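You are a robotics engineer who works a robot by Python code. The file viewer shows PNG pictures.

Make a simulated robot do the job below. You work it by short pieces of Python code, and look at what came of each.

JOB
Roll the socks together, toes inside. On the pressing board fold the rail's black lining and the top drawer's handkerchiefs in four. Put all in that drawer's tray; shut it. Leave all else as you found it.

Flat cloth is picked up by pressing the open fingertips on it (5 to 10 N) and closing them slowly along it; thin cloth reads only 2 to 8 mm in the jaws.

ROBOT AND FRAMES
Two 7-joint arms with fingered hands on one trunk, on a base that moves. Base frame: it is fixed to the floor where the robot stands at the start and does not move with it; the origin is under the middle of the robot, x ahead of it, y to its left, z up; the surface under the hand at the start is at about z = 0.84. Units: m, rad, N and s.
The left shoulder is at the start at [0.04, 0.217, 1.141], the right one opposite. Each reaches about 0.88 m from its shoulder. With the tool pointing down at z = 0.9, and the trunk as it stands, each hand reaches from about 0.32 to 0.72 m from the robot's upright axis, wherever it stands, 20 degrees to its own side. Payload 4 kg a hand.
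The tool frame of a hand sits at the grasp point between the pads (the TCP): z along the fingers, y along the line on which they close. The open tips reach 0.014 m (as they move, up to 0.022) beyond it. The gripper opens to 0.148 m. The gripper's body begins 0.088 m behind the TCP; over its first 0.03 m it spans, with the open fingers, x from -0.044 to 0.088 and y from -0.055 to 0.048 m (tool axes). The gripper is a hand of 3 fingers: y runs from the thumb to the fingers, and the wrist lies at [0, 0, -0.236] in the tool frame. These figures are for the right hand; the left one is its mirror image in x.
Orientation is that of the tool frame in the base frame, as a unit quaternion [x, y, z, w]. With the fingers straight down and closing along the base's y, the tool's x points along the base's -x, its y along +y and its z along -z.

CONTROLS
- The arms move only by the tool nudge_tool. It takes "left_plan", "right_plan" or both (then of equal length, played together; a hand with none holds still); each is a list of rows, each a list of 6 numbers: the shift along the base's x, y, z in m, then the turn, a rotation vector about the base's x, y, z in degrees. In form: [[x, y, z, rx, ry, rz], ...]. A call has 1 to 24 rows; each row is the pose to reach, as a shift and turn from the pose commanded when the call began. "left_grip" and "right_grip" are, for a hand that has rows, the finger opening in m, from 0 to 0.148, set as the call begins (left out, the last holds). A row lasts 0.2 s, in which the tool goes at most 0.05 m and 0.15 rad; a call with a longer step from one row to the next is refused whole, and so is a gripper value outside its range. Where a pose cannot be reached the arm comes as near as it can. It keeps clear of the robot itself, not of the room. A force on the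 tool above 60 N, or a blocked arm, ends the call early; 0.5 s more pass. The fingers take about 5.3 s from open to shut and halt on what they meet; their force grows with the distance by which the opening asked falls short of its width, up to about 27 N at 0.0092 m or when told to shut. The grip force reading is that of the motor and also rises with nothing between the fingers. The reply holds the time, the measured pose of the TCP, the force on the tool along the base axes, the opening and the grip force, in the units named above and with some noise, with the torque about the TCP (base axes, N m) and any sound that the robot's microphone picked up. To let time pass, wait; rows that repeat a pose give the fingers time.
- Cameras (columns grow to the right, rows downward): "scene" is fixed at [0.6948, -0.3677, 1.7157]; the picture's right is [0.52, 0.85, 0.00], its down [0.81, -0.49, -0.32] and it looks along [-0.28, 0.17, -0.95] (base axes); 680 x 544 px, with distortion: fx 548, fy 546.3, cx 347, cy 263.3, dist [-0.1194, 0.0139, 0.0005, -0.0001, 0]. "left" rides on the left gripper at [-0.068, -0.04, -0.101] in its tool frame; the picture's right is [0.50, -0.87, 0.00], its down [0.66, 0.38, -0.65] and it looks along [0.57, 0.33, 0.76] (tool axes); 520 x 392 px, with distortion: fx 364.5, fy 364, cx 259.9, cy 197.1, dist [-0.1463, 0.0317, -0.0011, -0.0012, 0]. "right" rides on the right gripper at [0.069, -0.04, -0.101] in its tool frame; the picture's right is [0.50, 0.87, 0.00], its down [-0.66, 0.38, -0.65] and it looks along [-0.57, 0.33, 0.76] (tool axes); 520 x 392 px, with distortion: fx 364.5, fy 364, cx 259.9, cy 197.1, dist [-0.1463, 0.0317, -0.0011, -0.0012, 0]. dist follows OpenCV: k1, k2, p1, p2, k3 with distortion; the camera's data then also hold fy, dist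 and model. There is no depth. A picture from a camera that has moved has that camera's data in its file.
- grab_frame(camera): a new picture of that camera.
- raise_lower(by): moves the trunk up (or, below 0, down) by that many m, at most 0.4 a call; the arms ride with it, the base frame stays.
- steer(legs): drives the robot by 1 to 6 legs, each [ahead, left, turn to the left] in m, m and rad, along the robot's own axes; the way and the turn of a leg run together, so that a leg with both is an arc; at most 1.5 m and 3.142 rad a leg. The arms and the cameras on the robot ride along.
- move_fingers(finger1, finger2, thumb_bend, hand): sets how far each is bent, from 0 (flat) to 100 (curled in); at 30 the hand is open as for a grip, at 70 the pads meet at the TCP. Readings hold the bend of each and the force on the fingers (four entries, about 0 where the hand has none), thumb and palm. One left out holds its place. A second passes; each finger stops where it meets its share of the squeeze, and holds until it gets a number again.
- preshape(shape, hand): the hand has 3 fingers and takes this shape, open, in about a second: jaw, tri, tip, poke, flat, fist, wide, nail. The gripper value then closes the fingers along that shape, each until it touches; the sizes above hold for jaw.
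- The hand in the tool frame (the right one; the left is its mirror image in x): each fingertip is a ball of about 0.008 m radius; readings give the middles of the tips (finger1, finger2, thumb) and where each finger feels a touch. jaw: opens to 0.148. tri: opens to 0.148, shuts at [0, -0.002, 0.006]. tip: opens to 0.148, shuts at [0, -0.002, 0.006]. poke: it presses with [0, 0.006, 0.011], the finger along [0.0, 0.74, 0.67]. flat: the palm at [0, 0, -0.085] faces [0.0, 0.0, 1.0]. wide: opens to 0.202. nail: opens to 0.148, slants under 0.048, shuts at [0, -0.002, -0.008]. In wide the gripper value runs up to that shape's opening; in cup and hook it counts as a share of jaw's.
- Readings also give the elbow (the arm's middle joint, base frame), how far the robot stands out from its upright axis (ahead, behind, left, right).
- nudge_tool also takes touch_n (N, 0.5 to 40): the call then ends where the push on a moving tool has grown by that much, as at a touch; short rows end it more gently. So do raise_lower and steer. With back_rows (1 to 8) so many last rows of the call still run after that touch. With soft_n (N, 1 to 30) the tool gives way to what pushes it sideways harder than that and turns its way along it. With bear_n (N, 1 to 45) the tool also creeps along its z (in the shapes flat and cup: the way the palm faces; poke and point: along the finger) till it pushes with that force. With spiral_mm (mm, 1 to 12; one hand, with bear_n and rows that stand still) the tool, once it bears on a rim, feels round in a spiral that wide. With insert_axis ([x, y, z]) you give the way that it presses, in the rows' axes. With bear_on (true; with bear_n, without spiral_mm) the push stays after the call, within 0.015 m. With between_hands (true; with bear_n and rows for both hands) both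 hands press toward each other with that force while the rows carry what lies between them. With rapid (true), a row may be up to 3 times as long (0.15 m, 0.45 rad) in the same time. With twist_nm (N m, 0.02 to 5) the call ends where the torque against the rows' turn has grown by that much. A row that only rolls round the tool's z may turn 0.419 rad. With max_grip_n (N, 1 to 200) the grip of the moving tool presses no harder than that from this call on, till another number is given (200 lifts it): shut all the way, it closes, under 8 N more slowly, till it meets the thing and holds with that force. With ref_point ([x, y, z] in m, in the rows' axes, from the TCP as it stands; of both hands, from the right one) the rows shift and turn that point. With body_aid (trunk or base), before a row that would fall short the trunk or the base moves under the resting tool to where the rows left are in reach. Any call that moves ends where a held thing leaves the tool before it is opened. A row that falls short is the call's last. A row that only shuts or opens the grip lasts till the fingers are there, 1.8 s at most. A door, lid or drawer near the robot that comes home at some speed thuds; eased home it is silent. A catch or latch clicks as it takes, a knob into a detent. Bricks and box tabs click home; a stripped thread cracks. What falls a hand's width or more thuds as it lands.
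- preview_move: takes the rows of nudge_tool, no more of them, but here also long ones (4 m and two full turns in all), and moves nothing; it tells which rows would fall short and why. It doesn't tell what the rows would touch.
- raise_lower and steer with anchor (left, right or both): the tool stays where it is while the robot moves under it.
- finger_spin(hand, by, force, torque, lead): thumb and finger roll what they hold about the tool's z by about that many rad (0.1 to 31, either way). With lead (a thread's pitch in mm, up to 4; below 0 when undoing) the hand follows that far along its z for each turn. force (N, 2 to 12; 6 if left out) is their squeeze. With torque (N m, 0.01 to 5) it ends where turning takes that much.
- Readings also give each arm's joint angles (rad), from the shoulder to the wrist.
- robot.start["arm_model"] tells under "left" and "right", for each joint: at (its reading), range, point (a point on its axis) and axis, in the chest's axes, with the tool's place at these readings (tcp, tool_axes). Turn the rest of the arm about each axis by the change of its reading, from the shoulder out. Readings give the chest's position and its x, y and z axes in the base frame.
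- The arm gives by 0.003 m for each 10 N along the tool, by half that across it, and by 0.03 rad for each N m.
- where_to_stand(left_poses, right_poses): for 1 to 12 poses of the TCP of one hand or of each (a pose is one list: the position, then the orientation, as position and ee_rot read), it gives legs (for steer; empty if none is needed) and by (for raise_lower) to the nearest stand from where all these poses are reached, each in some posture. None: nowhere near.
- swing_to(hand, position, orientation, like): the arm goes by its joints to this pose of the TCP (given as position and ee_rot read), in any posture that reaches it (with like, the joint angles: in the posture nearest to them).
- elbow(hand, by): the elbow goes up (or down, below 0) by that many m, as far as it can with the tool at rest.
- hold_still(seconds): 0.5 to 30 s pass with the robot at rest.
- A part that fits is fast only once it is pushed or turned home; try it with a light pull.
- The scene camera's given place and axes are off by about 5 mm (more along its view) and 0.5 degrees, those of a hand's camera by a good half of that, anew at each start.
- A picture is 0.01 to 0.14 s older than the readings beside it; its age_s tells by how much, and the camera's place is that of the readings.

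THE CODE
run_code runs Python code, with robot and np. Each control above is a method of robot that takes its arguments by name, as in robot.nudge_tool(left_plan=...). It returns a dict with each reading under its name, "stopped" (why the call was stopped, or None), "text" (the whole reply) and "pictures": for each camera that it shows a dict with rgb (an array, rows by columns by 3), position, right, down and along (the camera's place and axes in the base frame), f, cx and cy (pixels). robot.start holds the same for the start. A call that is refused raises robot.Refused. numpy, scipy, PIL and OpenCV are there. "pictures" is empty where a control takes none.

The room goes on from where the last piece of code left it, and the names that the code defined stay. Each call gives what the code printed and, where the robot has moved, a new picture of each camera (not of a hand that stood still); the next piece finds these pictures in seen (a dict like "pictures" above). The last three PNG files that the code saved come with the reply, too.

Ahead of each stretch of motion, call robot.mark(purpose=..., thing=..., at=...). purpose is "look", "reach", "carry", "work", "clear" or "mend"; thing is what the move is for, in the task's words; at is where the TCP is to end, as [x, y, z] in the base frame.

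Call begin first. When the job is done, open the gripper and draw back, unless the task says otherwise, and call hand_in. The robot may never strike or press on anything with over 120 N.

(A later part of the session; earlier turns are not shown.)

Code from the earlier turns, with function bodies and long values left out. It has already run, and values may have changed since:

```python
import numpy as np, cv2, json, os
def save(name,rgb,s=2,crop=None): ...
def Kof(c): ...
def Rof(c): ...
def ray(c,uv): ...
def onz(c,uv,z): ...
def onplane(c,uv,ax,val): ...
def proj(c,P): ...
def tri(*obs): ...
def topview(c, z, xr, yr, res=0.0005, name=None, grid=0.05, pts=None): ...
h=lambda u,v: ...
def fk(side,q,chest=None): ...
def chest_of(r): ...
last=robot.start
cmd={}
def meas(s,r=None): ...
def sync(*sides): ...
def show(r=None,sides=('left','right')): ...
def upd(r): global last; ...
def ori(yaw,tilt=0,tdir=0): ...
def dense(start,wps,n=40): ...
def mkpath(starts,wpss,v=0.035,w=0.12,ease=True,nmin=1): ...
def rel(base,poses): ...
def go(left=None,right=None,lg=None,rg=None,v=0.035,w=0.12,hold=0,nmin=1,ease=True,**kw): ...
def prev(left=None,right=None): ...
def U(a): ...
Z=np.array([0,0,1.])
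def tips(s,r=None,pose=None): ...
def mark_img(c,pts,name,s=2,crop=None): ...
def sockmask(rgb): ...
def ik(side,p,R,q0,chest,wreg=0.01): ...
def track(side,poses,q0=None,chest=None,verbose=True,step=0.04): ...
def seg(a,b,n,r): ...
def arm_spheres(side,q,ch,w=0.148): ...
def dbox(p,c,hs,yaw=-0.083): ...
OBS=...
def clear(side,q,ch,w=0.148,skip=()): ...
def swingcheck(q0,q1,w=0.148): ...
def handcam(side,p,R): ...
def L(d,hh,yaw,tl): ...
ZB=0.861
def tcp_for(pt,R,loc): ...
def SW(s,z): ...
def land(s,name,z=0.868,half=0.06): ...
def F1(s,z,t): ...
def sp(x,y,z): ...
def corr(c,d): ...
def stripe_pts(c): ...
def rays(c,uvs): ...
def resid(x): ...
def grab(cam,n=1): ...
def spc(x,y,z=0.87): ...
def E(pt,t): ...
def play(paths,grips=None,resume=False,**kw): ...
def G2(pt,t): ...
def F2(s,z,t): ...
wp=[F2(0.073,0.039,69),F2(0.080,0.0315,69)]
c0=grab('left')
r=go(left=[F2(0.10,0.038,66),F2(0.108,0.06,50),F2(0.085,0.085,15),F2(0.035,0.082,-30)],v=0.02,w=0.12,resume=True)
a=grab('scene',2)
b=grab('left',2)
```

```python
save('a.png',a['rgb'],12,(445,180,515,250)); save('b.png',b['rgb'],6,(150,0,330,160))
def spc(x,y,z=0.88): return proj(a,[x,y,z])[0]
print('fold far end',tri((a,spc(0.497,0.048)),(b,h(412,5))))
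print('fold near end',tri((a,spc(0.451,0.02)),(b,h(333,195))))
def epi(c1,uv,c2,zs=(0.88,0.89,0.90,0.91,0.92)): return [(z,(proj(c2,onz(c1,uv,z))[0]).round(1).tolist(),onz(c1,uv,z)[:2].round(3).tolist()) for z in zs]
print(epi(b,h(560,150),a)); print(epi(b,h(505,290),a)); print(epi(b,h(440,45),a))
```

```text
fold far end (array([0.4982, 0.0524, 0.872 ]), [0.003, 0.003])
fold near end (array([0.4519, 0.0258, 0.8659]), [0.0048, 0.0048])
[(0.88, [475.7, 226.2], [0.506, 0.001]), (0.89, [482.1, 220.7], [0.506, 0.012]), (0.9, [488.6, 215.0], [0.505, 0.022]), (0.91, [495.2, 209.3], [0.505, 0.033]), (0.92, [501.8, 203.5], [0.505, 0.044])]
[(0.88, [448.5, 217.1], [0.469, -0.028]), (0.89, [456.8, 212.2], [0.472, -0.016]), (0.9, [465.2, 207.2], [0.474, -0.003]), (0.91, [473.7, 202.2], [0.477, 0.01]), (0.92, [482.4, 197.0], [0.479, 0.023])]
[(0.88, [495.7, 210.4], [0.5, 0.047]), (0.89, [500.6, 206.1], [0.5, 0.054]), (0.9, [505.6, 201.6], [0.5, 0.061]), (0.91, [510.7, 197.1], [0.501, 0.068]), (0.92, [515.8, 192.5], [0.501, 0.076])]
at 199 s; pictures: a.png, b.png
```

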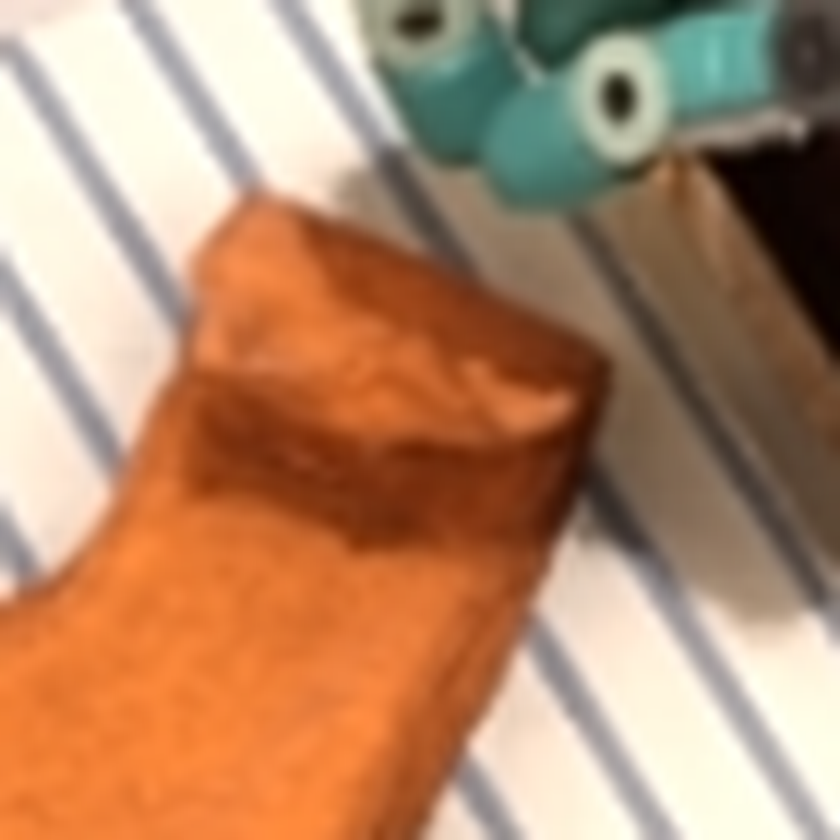

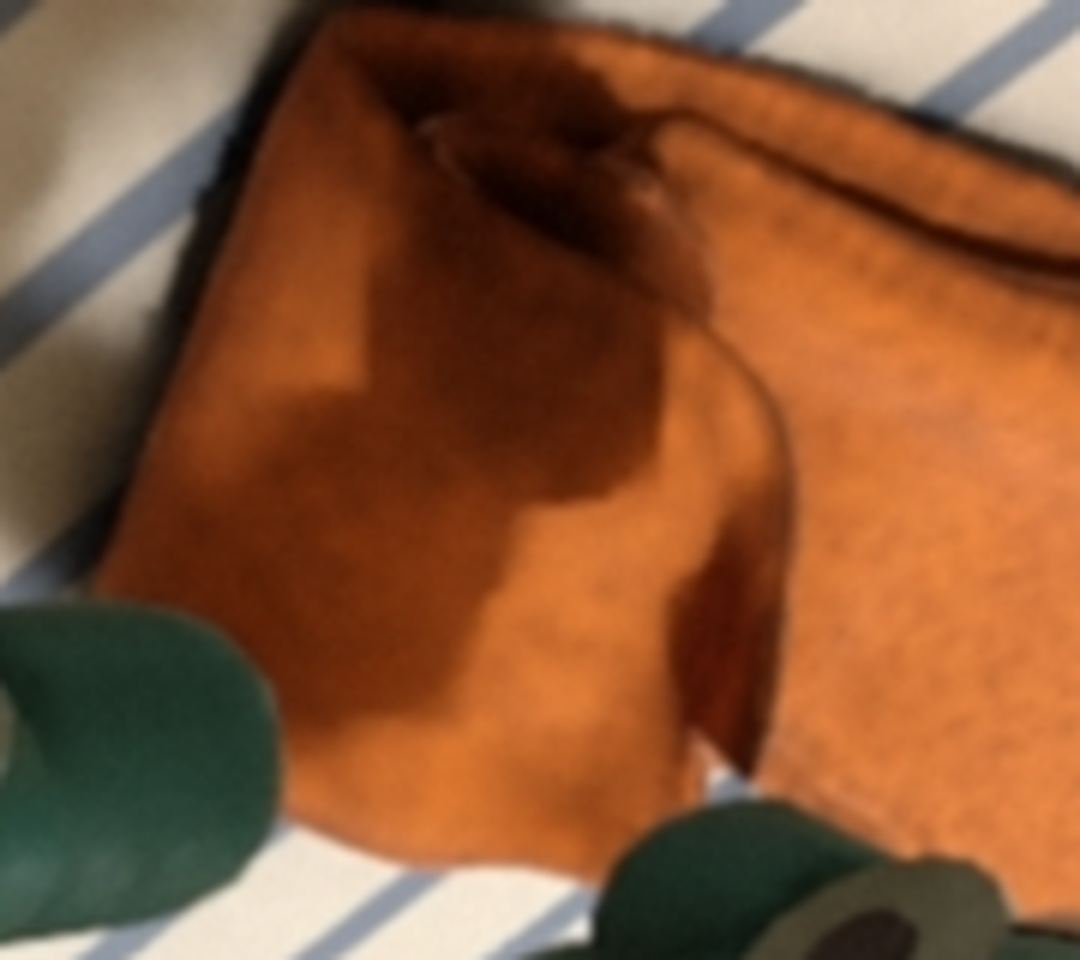

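```python
print('spike',tri((a,(492.5,213.3)),(b,(275,129))))
robot.mark(purpose='work',thing='socks',at=[0.487,0.019,0.892])
r=upd(robot.move_fingers(finger1=54,finger2=66,thumb_bend=66,hand='left')); ft=np.array(r['left_fingertips']); print(ft)
fm=(ft[1]+ft[2])/2; print('D',np.linalg.norm(fm-ft[0]))
o2=np.array([0.476,0.039,ZB]); A2=-61
def T2(s,z,t,A=None,o=None,loc=None):
    A=A2 if A is None else A; o=o2 if o is None else o; loc=fm if loc is None else loc
    R=ori(A+240,t,A); return (tcp_for(o+U(A)*s+Z*z,R,loc),R)
def sz(P,A=None,o=None):
    A=A2 if A is None else A; o=o2 if o is None else o
    return np.stack([(P-o)@U(A),(P-o)@U(A+90),(P-o)@Z],-1).round(4).tolist()
print('now',sz(tips('left')))
wp=[T2(0.004,0.068,-18),T2(0.026,0.058,-12),T2(0.037,0.045,-14),T2(0.034,0.034,-22),T2(0.032,0.033,-32)]
for w in wp: print(sz(tips('left',pose=w)))
prev(left=wp)
r=go(left=wp,v=0.007,w=0.06,resume=True); show(sides=['left'])
save('b.png',grab('left',2)['rgb'],2); save('a.png',grab('scene')['rgb'],8,(430,160,540,260))
```

```text
spike (array([0.5001, 0.0217, 0.9177]), [0.0101, 0.0101])
[[-0.032   0.0185  0.0054]
 [ 0.0113  0.0069  0.0062]
 [ 0.0007 -0.015   0.0056]]
D 0.04418995926678367
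now [[-0.0248, -0.0011, 0.0562], [0.0121, -0.0156, 0.0773], [0.015, 0.0085, 0.0791]]
[[-0.0382, -0.0005, 0.0548], [0.0033, -0.0121, 0.0674], [0.0047, 0.0121, 0.0686]]
[[-0.0173, -0.0005, 0.0493], [0.0252, -0.0121, 0.0575], [0.0268, 0.0121, 0.0585]]
[[-0.006, -0.0005, 0.0348], [0.0362, -0.0121, 0.0445], [0.0378, 0.0121, 0.0455]]
[[-0.0072, -0.0005, 0.0179], [0.0333, -0.0121, 0.0334], [0.0347, 0.0121, 0.0346]]
[[-0.0057, -0.0005, 0.01], [0.0314, -0.0121, 0.0323], [0.0326, 0.0121, 0.0337]]
every row is in reach
left fingertips at the last pose, as now bent (base frame): [[0.472, 0.043, 0.871], [0.48, 0.004, 0.895], [0.503, 0.017, 0.895]]
t 203.9 stopped None
left p [0.4867 0.0182 0.8961] z [ 0.26 -0.46 -0.85] y [-0.96 -0.06 -0.27] F [2.4, 0.6, 0.8] w 0.032 gf 0.0 ff [0.0, 0.0, 0.0, 0.1, 0.0, 0.0] 
    q [0.731, 1.086, -1.129, 2.133, -2.356, 1.093, 0.759] elb [0.263, 0.354, 1.133]
at 204 s; pictures: scene, left, b.png, a.png
```

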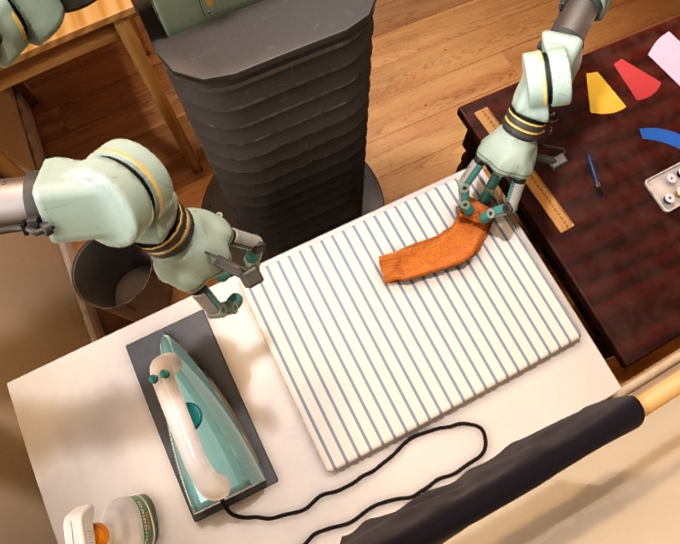

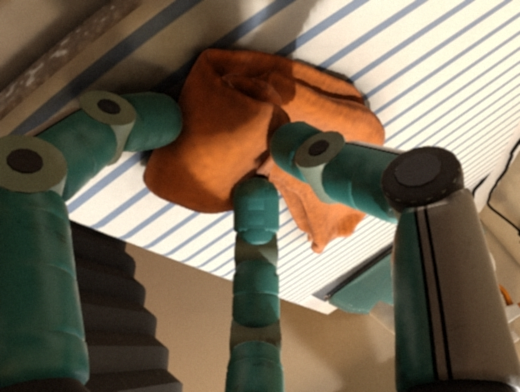

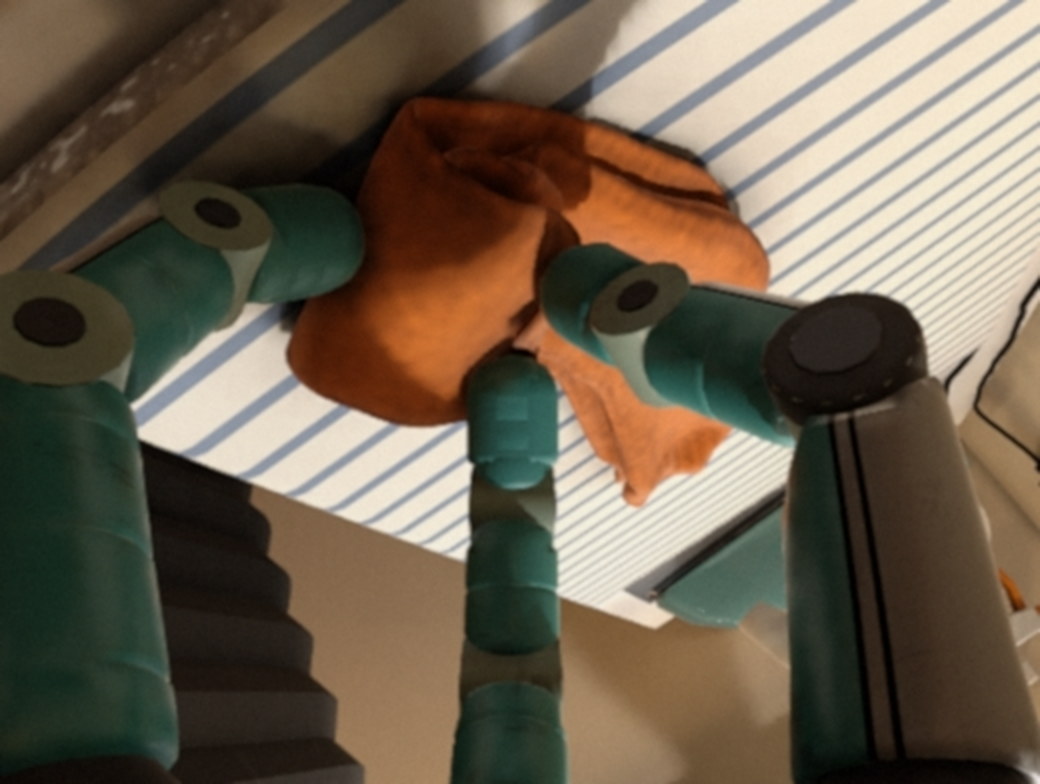

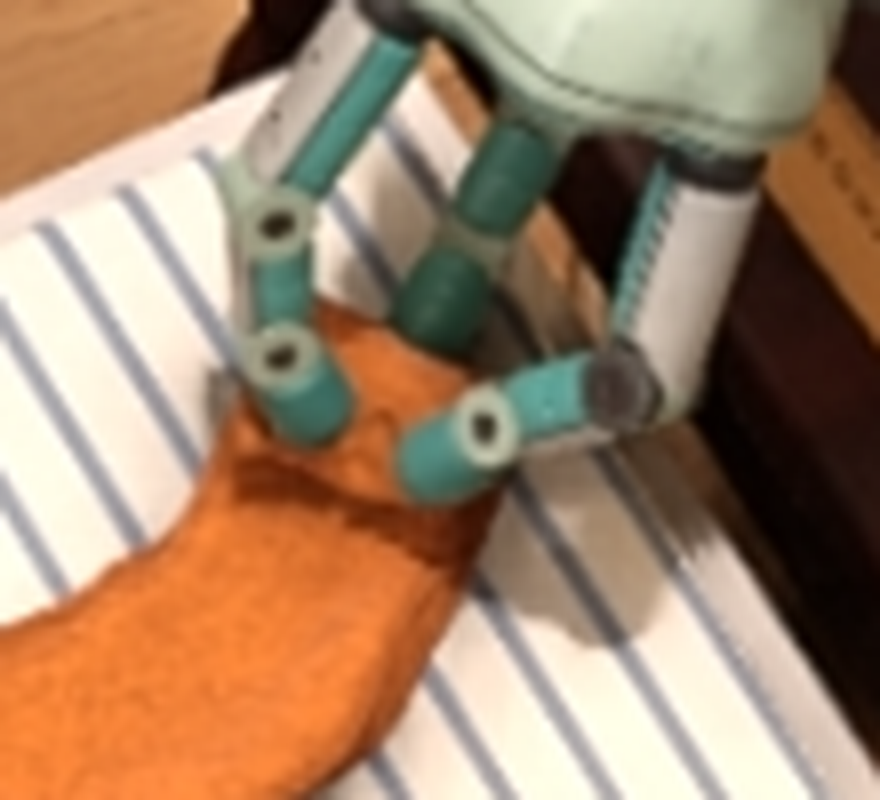

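```python
r=upd(robot.move_fingers(finger1=61,hand='left')); print(r['left_fingertips'],r['left_grasp_force']); c0=grab('left')
r=go(left=[T2(0.032,0.030,-36)],v=0.004,w=0.05,resume=True)
r=upd(robot.move_fingers(finger1=68,hand='left')); print(r['left_fingertips'],r['left_grasp_force'],sz(tips('left')))
save('a.png',c0['rgb'],2); save('b.png',grab('left',2)['rgb'],2); save('c.png',grab('scene')['rgb'],8,(430,160,540,260))
```

```text
[[-0.0224, 0.0135, 0.0056], [0.0129, 0.0072, 0.006], [0.0007, -0.015, 0.0056]] 0.1
[[-0.0123, 0.0069, 0.0072], [0.0134, 0.0064, 0.0066], [0.0007, -0.015, 0.0056]] 0.0 [[0.0152, -0.0009, 0.0167], [0.0332, -0.0131, 0.0303], [0.0322, 0.0117, 0.031]]
at 207 s; pictures: scene, left, a.png, b.png, c.png
```

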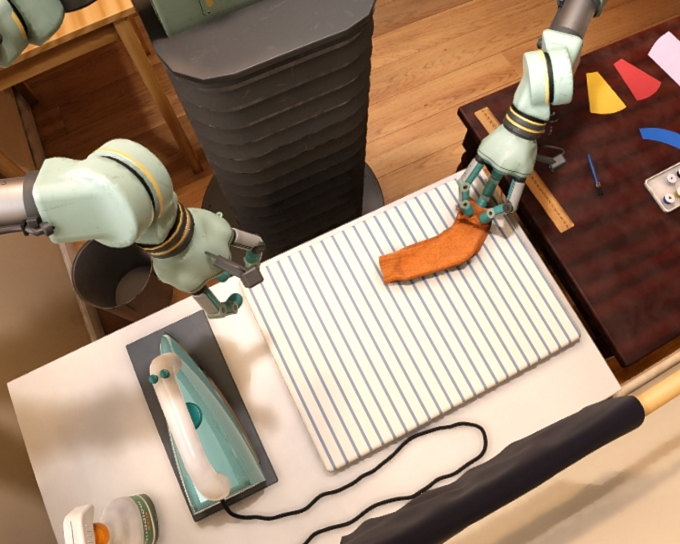

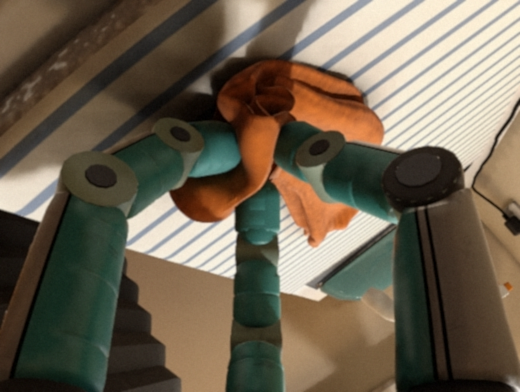

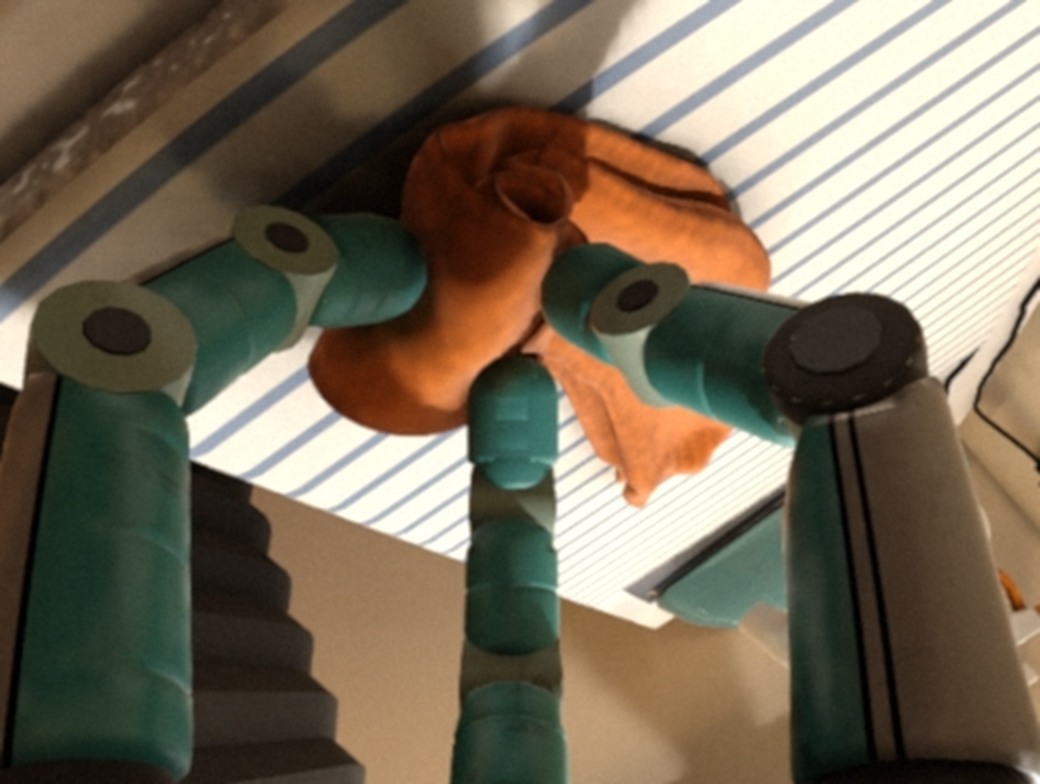

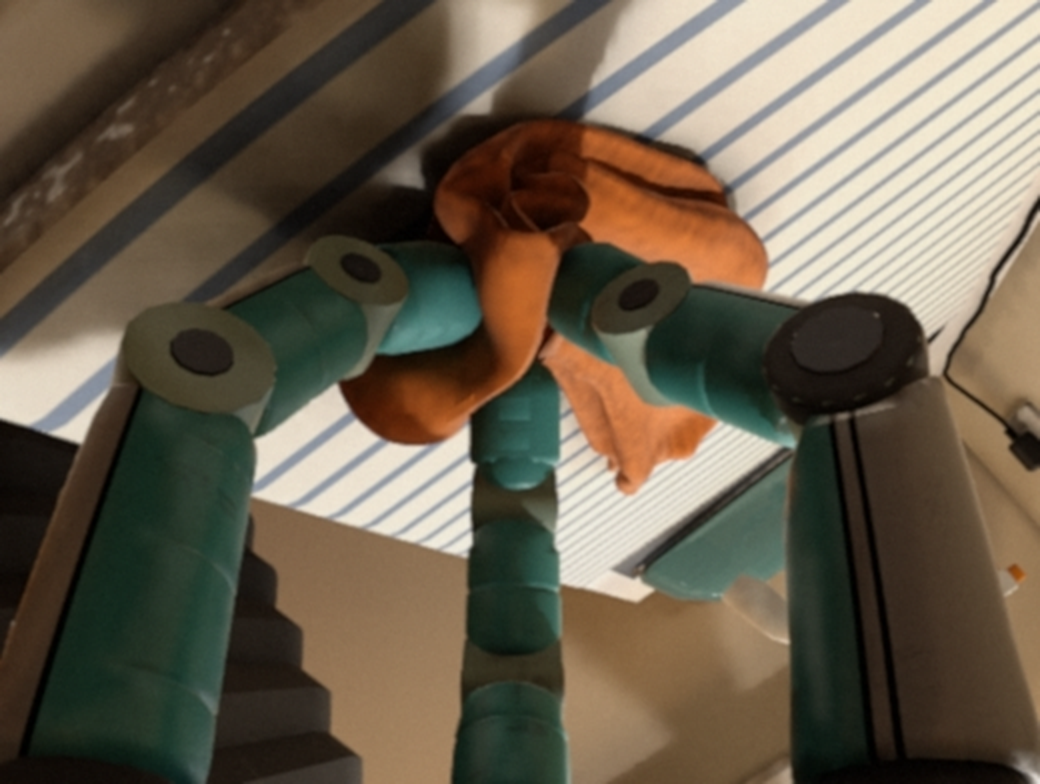

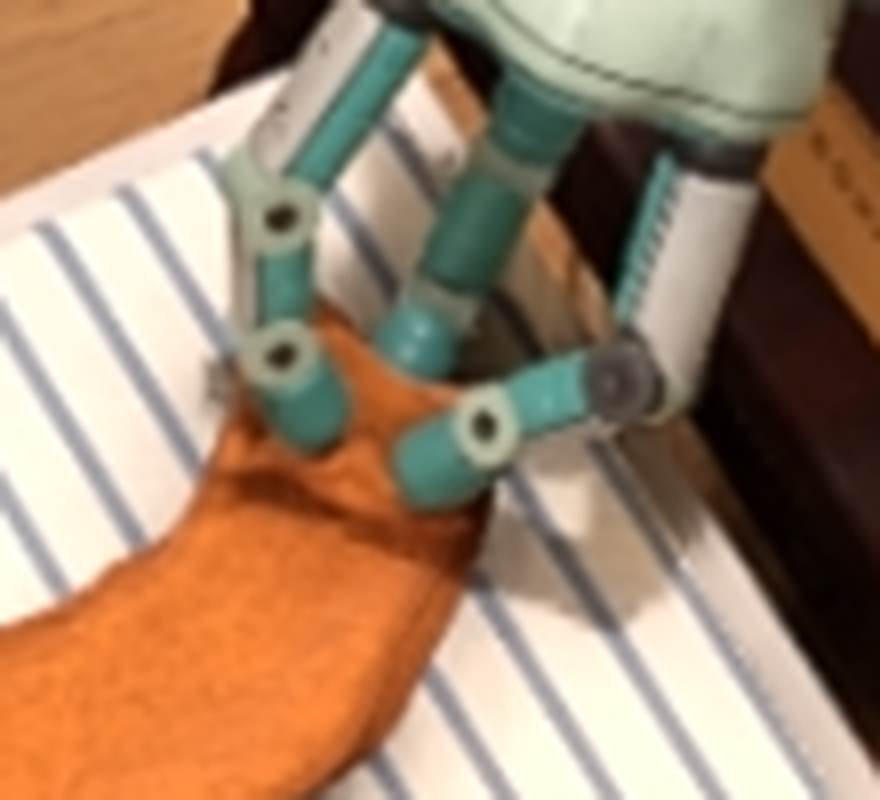

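```python
ft=np.array(last['left_fingertips']); pc=(ft[0]+(ft[1]+ft[2])/2)/2
def TP(s,z,t,A,lat=0,o=None,dA=None):
    o=o2 if o is None else o; dA=A2 if dA is None else dA
    R=ori(A+240,t,A); return (tcp_for(o+U(dA)*s+U(dA+90)*lat+Z*z,R,pc),R)
wp=[TP(0.029,0.036,-12,-61),TP(0.043,0.045,20,-62),TP(0.064,0.045,48,-65,-0.001),TP(0.082,0.039,62,-68,-0.003),TP(0.088,0.035,65,-70,-0.004)]
prev(left=wp); print(sz(tips('left',pose=wp[-1])))
robot.mark(purpose='work',thing='socks',at=list(wp[-1][0]))
r=go(left=wp[:2],v=0.008,w=0.08,resume=True); c0=grab('left')
r=go(left=wp[2:],v=0.008,w=0.08,resume=True); show(sides=['left'])
save('a.png',c0['rgb'],2); save('b.png',grab('left',2)['rgb'],2)
```

```text
every row is in reach
left fingertips at the last pose, as now bent (base frame): [[0.513, -0.035, 0.907], [0.505, -0.05, 0.887], [0.529, -0.04, 0.888]]
[[0.0828, -0.0032, 0.0449], [0.0908, -0.017, 0.0248], [0.0955, 0.0074, 0.0254]]
t 214.5 stopped None
left p [ 0.5195 -0.049   0.8961] z [-0.3   0.86 -0.42] y [-0.89 -0.09  0.45] F [-0.6, 0.2, 2.1] w 0.0094 gf 0.1 ff [0.0, 0.1, 0.0, 0.1, 0.1, 0.0] 
    q [1.3, -0.307, -2.562, 0.546, -2.332, 2.604, -0.363] elb [0.411, -0.095, 1.154]
at 215 s; pictures: scene, left, a.png, b.png
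```

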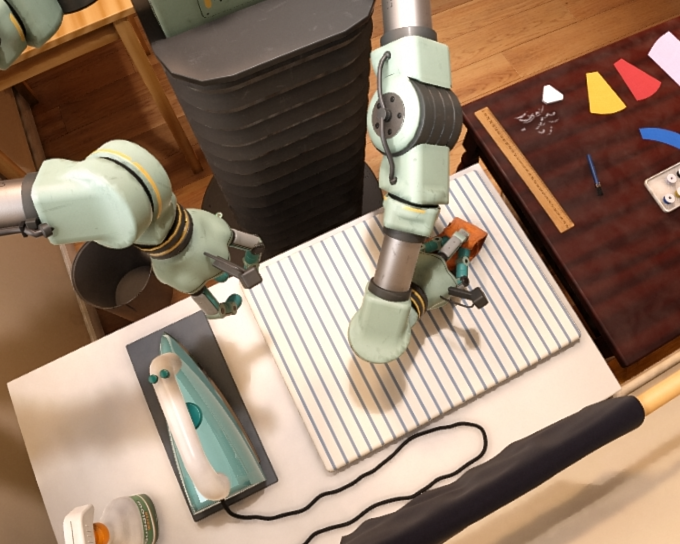

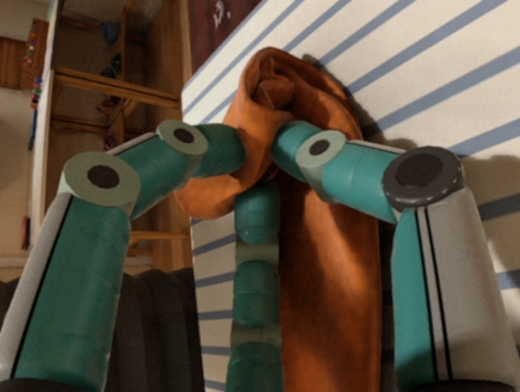

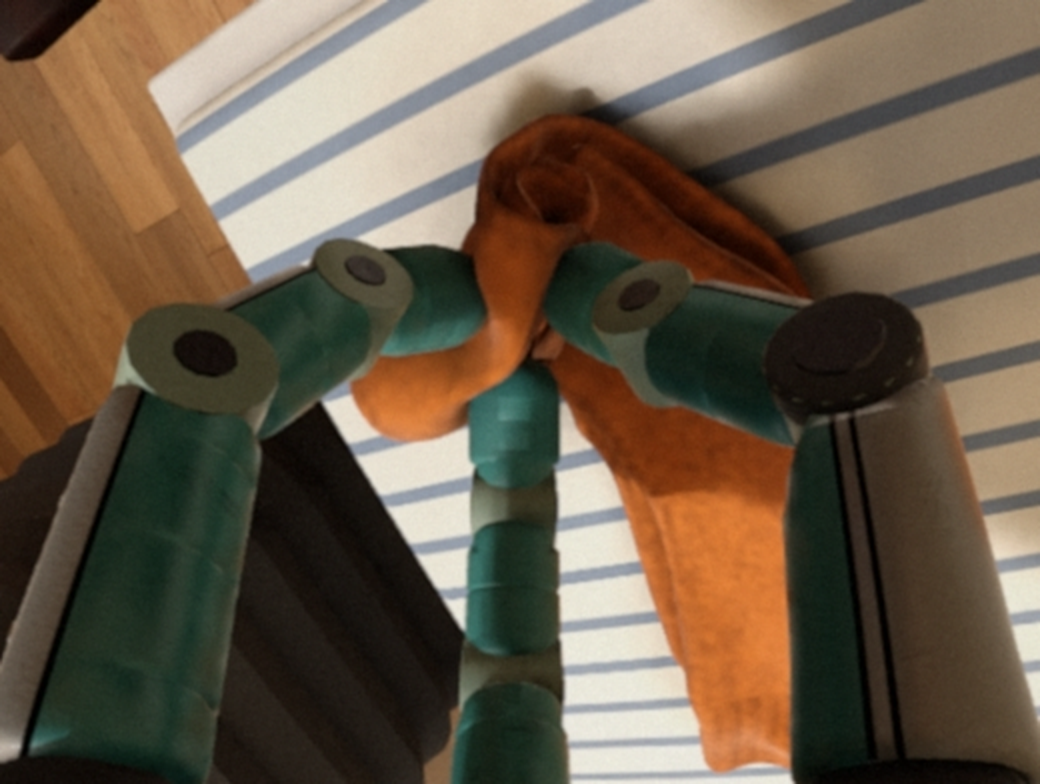

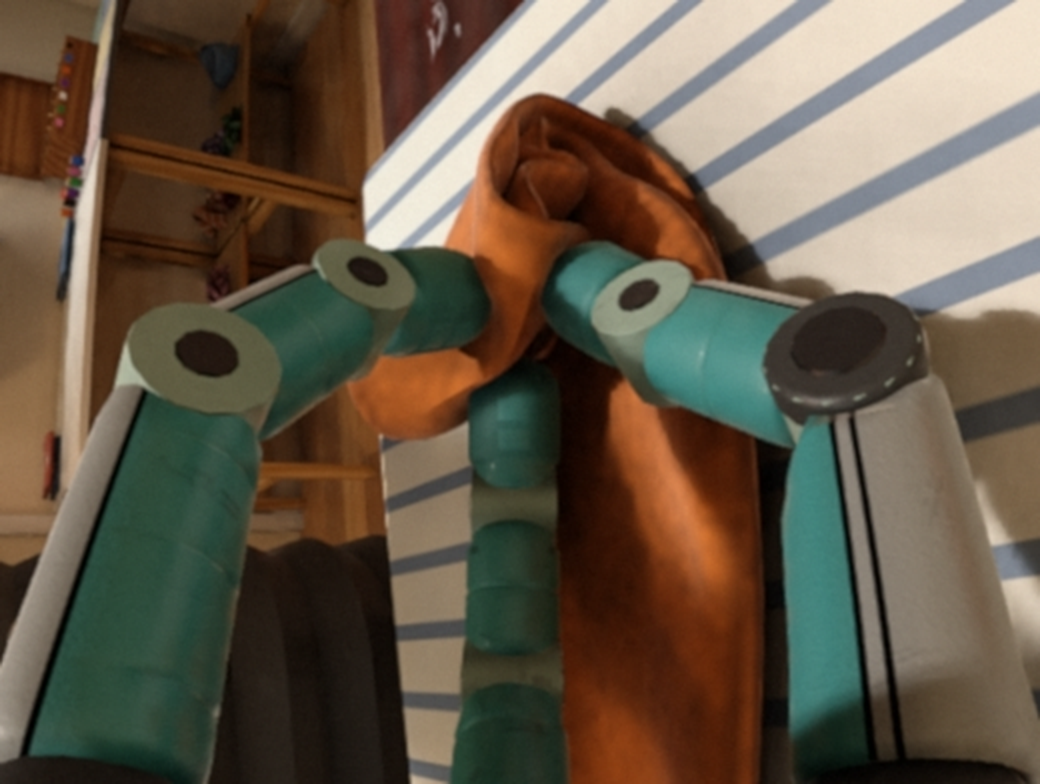

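```python
cs=grab('scene'); cl=grab('left'); cr=grab('right')
save('s.png',cs['rgb'],2); save('l.png',cl['rgb'],2); save('r.png',cr['rgb'],2)
show()
```

```text
t 214.5 stopped None
left p [ 0.5195 -0.049   0.8961] z [-0.3   0.86 -0.42] y [-0.89 -0.09  0.45] F [-0.6, 0.2, 2.1] w 0.0094 gf 0.1 ff [0.0, 0.1, 0.0, 0.1, 0.1, 0.0] 
    q [1.3, -0.307, -2.562, 0.546, -2.332, 2.604, -0.363] elb [0.411, -0.095, 1.154]
right p [ 0.4501 -0.3806  1.0599] z [ 0.17  0.2  -0.97] y [ 0.02 -0.98 -0.2 ] F [0.6, -0.7, 1.4] w 0.0295 gf 0.1 ff [0.0, 0.0, 0.0, 0.1, 0.0, 0.1] 
    q [1.803, 0.935, -1.792, 2.231, -1.99, 1.436, -0.771] elb [0.275, -0.67, 1.318]
at 215 s; pictures: s.png, l.png, r.png
```

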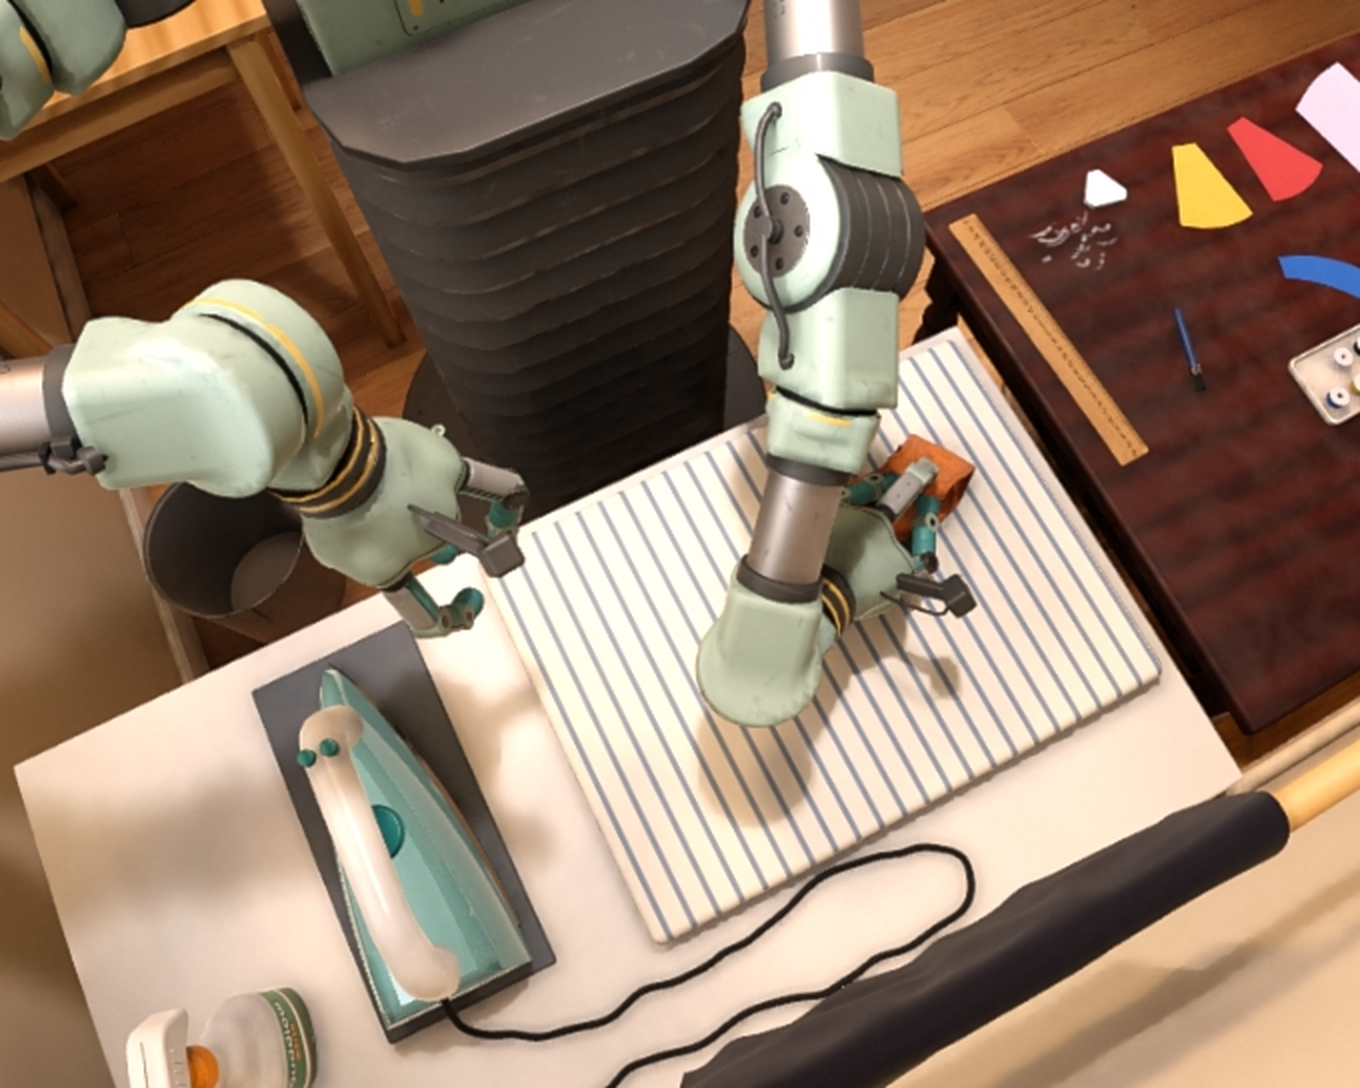

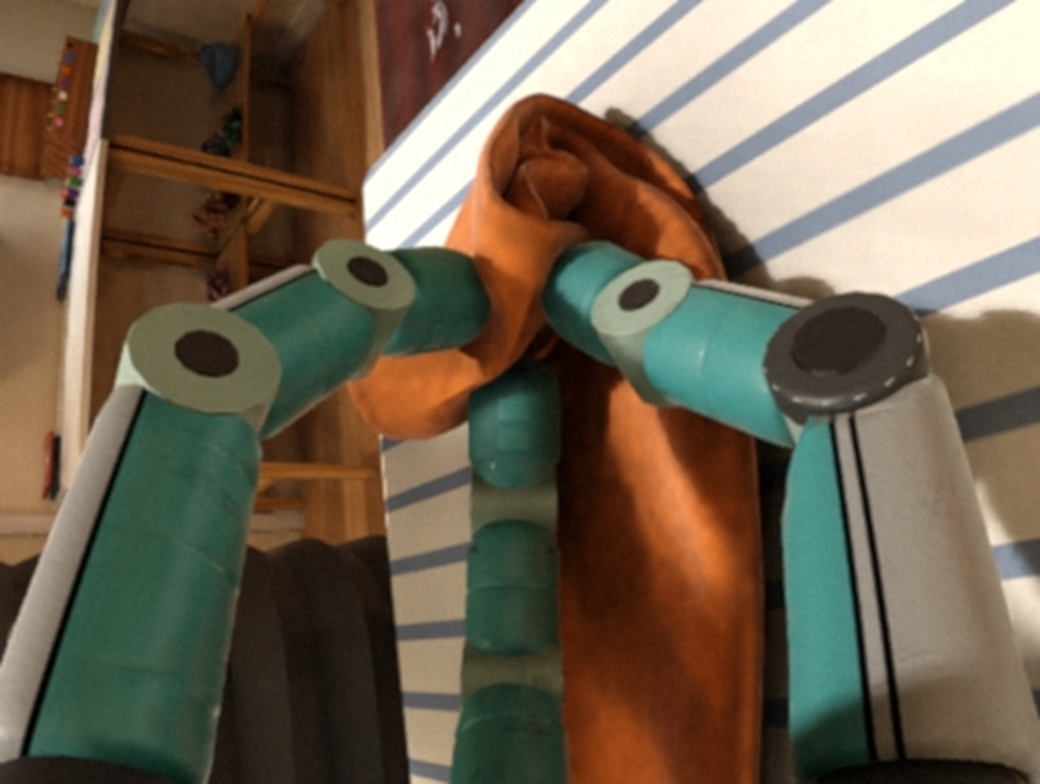

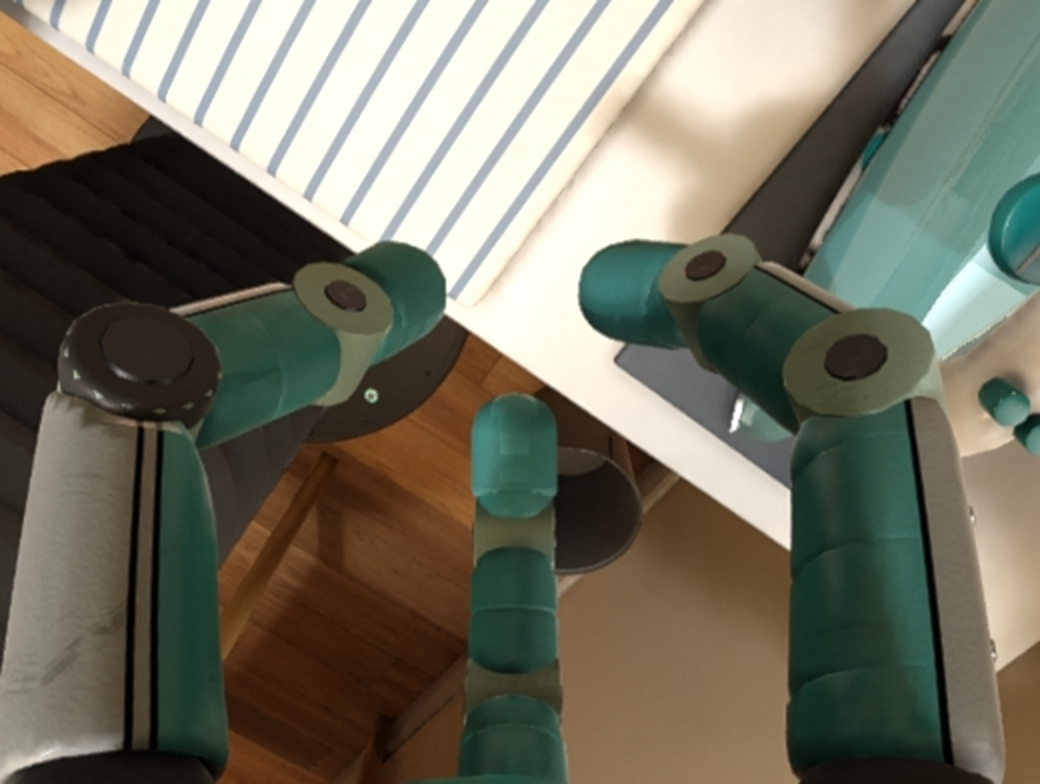

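```python
print(o2,A2,fm,pc)
print(tips('left'))
print(OBS)
print(last['text'])
cl=grab('left',4); cs=grab('scene',4)
save('l.png',cl['rgb'],5,(160,30,400,240)); save('s.png',cs['rgb'],8,(400,200,510,320))
```

```text
[0.476 0.039 0.861] -61 [ 0.006  -0.004   0.0059] [-0.0026  0.0013  0.0066]
[[ 0.5159 -0.0392  0.9052]
 [ 0.5072 -0.0508  0.8856]
 [ 0.5309 -0.0432  0.8865]]
{'handle': ([0.565, -0.541, 0.92], [0.105, 0.022, 0.075]), 'iron': ([0.535, -0.538, 0.88], [0.14, 0.062, 0.04]), 'bottle': ([0.645, -0.7, 0.97], [0.06, 0.045, 0.125]), 'wall': ([0.0, -1.39, 1.2], [2, 0.5, 1.3]), 'top': ([0.6, -0.37, 0.8], [0.235, 0.455, 0.043]), 'board': ([0.565, -0.17, 0.85], [0.175, 0.23, 0.012]), 'lining': ([0.78, -0.3, 1.29], [0.022, 0.125, 0.09]), 'rail': ([0.785, -0.2, 1.36], [0.015, 0.5, 0.015])}
time: 214.5
left_position: [0.5195, -0.049, 0.8961]
left_ee_rot: [-0.541, 0.647, 0.504, 0.189]
left_ft_force: [-0.6, 0.2, 2.1]
left_wrist_torque: [-0.35, -0.14, -0.04]
left_width: 0.0094
left_grasp_force: 0.1
left_shape: fingers
left_bend: [67.0, 66.0, 66.0]
left_finger forces: [0.0, 0.1, 0.0, 0.1, 0.1, 0.0]
left_fingertips: [[-0.0109, 0.0064, 0.0056], [0.0134, 0.0064, 0.0066], [0.0007, -0.015, 0.0056]]
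left_joint angles: [1.3, -0.307, -2.562, 0.546, -2.332, 2.604, -0.363]
left_elbow: [0.411, -0.095, 1.154]
right_position: [0.4501, -0.3806, 1.0599]
right_ee_rot: [0.991, 0.002, 0.086, -0.099]
right_ft_force: [0.6, -0.7, 1.4]
right_wrist_torque: [0.07, 0.13, 0.01]
right_width: 0.0295
right_grasp_force: 0.1
right_shape: jaw
right_bend: [62.0, 62.0, 62.0]
right_finger forces: [0.0, 0.0, 0.0, 0.1, 0.0, 0.1]
right_fingertips: [[0.0199, 0.0106, 0.0061], [-0.0184, 0.0119, 0.0067], [0.0005, -0.0227, 0.0059]]
right_joint angles: [1.803, 0.935, -1.792, 2.231, -1.99, 1.436, -0.771]
right_elbow: [0.275, -0.67, 1.318]
left joints allow a turn about the tool's z of: [2.618, -3.491]
trunk travel left (down, up): [-0.44, 0.066]
robot x, y, heading: [0.0397, -0.1531, -0.083]
stands out: [0.61, 0.28, 0.28, 0.56]
chest position: [0.0464, -0.1586, 1.2687]
chest axes: [[0.9966, -0.0818, -0.0047], [0.0818, 0.9966, 0.0017], [0.0045, -0.0021, 1.0]]
at 215 s; pictures: l.png, s.png
```

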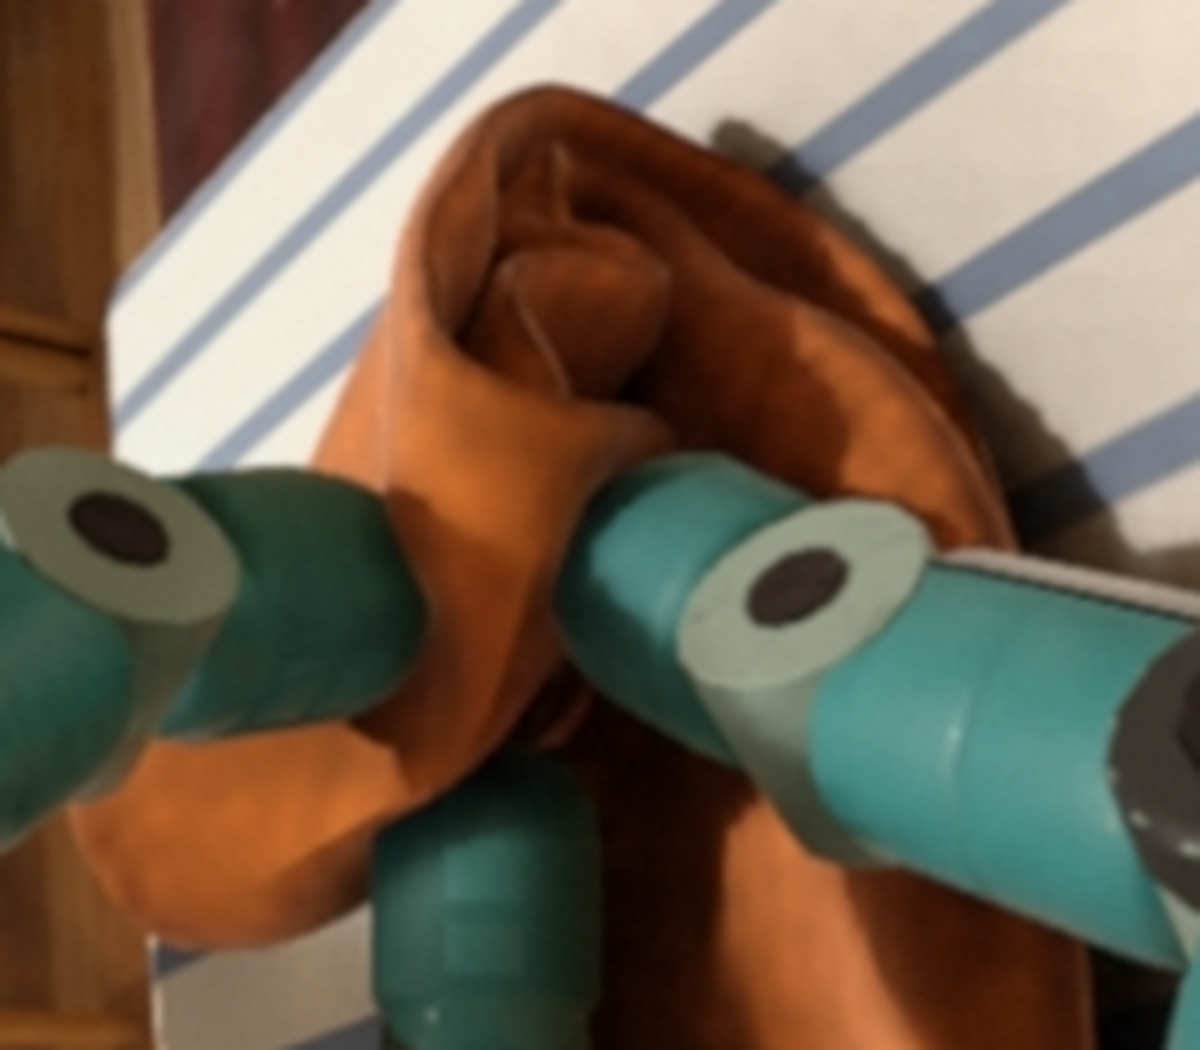

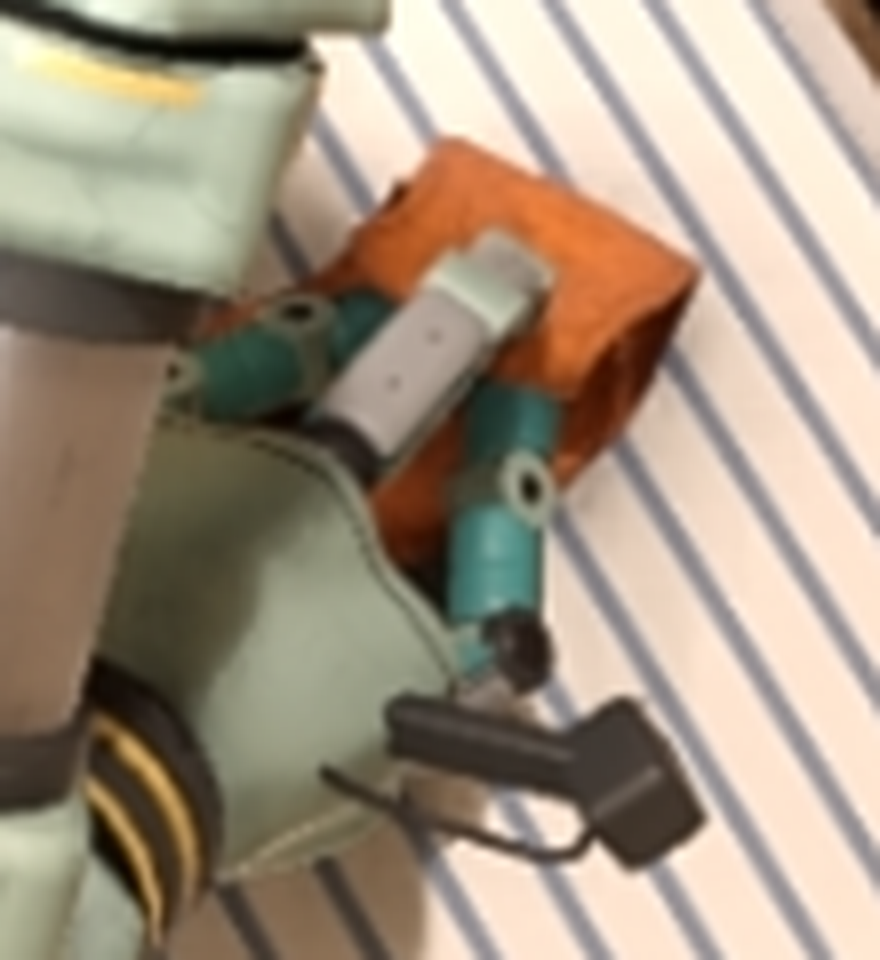

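```python
robot.mark(purpose="work",thing="socks",at=[0.518,-0.047,0.893])
r=upd(robot.move_fingers(finger2=49,thumb_bend=49,hand='left')); print(r['left_bend'],r['time'])
f1=np.array([-0.0109,0.0064,0.0056])
p0,R0=cmd['left']; t1=p0+R0.apply(f1)
Ra=ori(170,56,-70); Rb=ori(166,42,-74)
r=go(left=[(tcp_for(t1+Z*-0.002,Ra,f1),Ra),(tcp_for(t1+Z*-0.008+U(-75)*0.002,Rb,f1),Rb)],w=0.07,resume=True)
show(sides=('left',)); print(r['left_bend']); print(tips('left'))
cl=grab('left',3); cs=grab('scene',3)
save('l.png',cl['rgb'],3,(80,0,460,330)); save('s.png',cs['rgb'],6,(380,190,530,340))
```

```text
[68.0, 54.0, 50.0] 216.1
STOP: stopped in row 8 (left hand): the held thing left the tool; the commanded pose is now the measured one
t 219.9 stopped None
left p [ 0.5181 -0.0512  0.8933] z [-0.19  0.64 -0.74] y [-0.94  0.12  0.33] F [0.3, -0.4, 2.0] w 0.0385 gf 0.1 ff [0.0, 0.1, 0.1, 0.0, 0.1, 0.0] 
    q [1.414, 0.073, -2.012, 1.234, -2.429, 2.299, 0.199] elb [0.457, 0.027, 1.2]
[68.0, 49.0, 50.0]
[[ 0.5144 -0.0386  0.8976]
 [ 0.4843 -0.0756  0.8741]
 [ 0.5605 -0.0522  0.8734]]
at 220 s; pictures: scene, left, l.png, s.png
```

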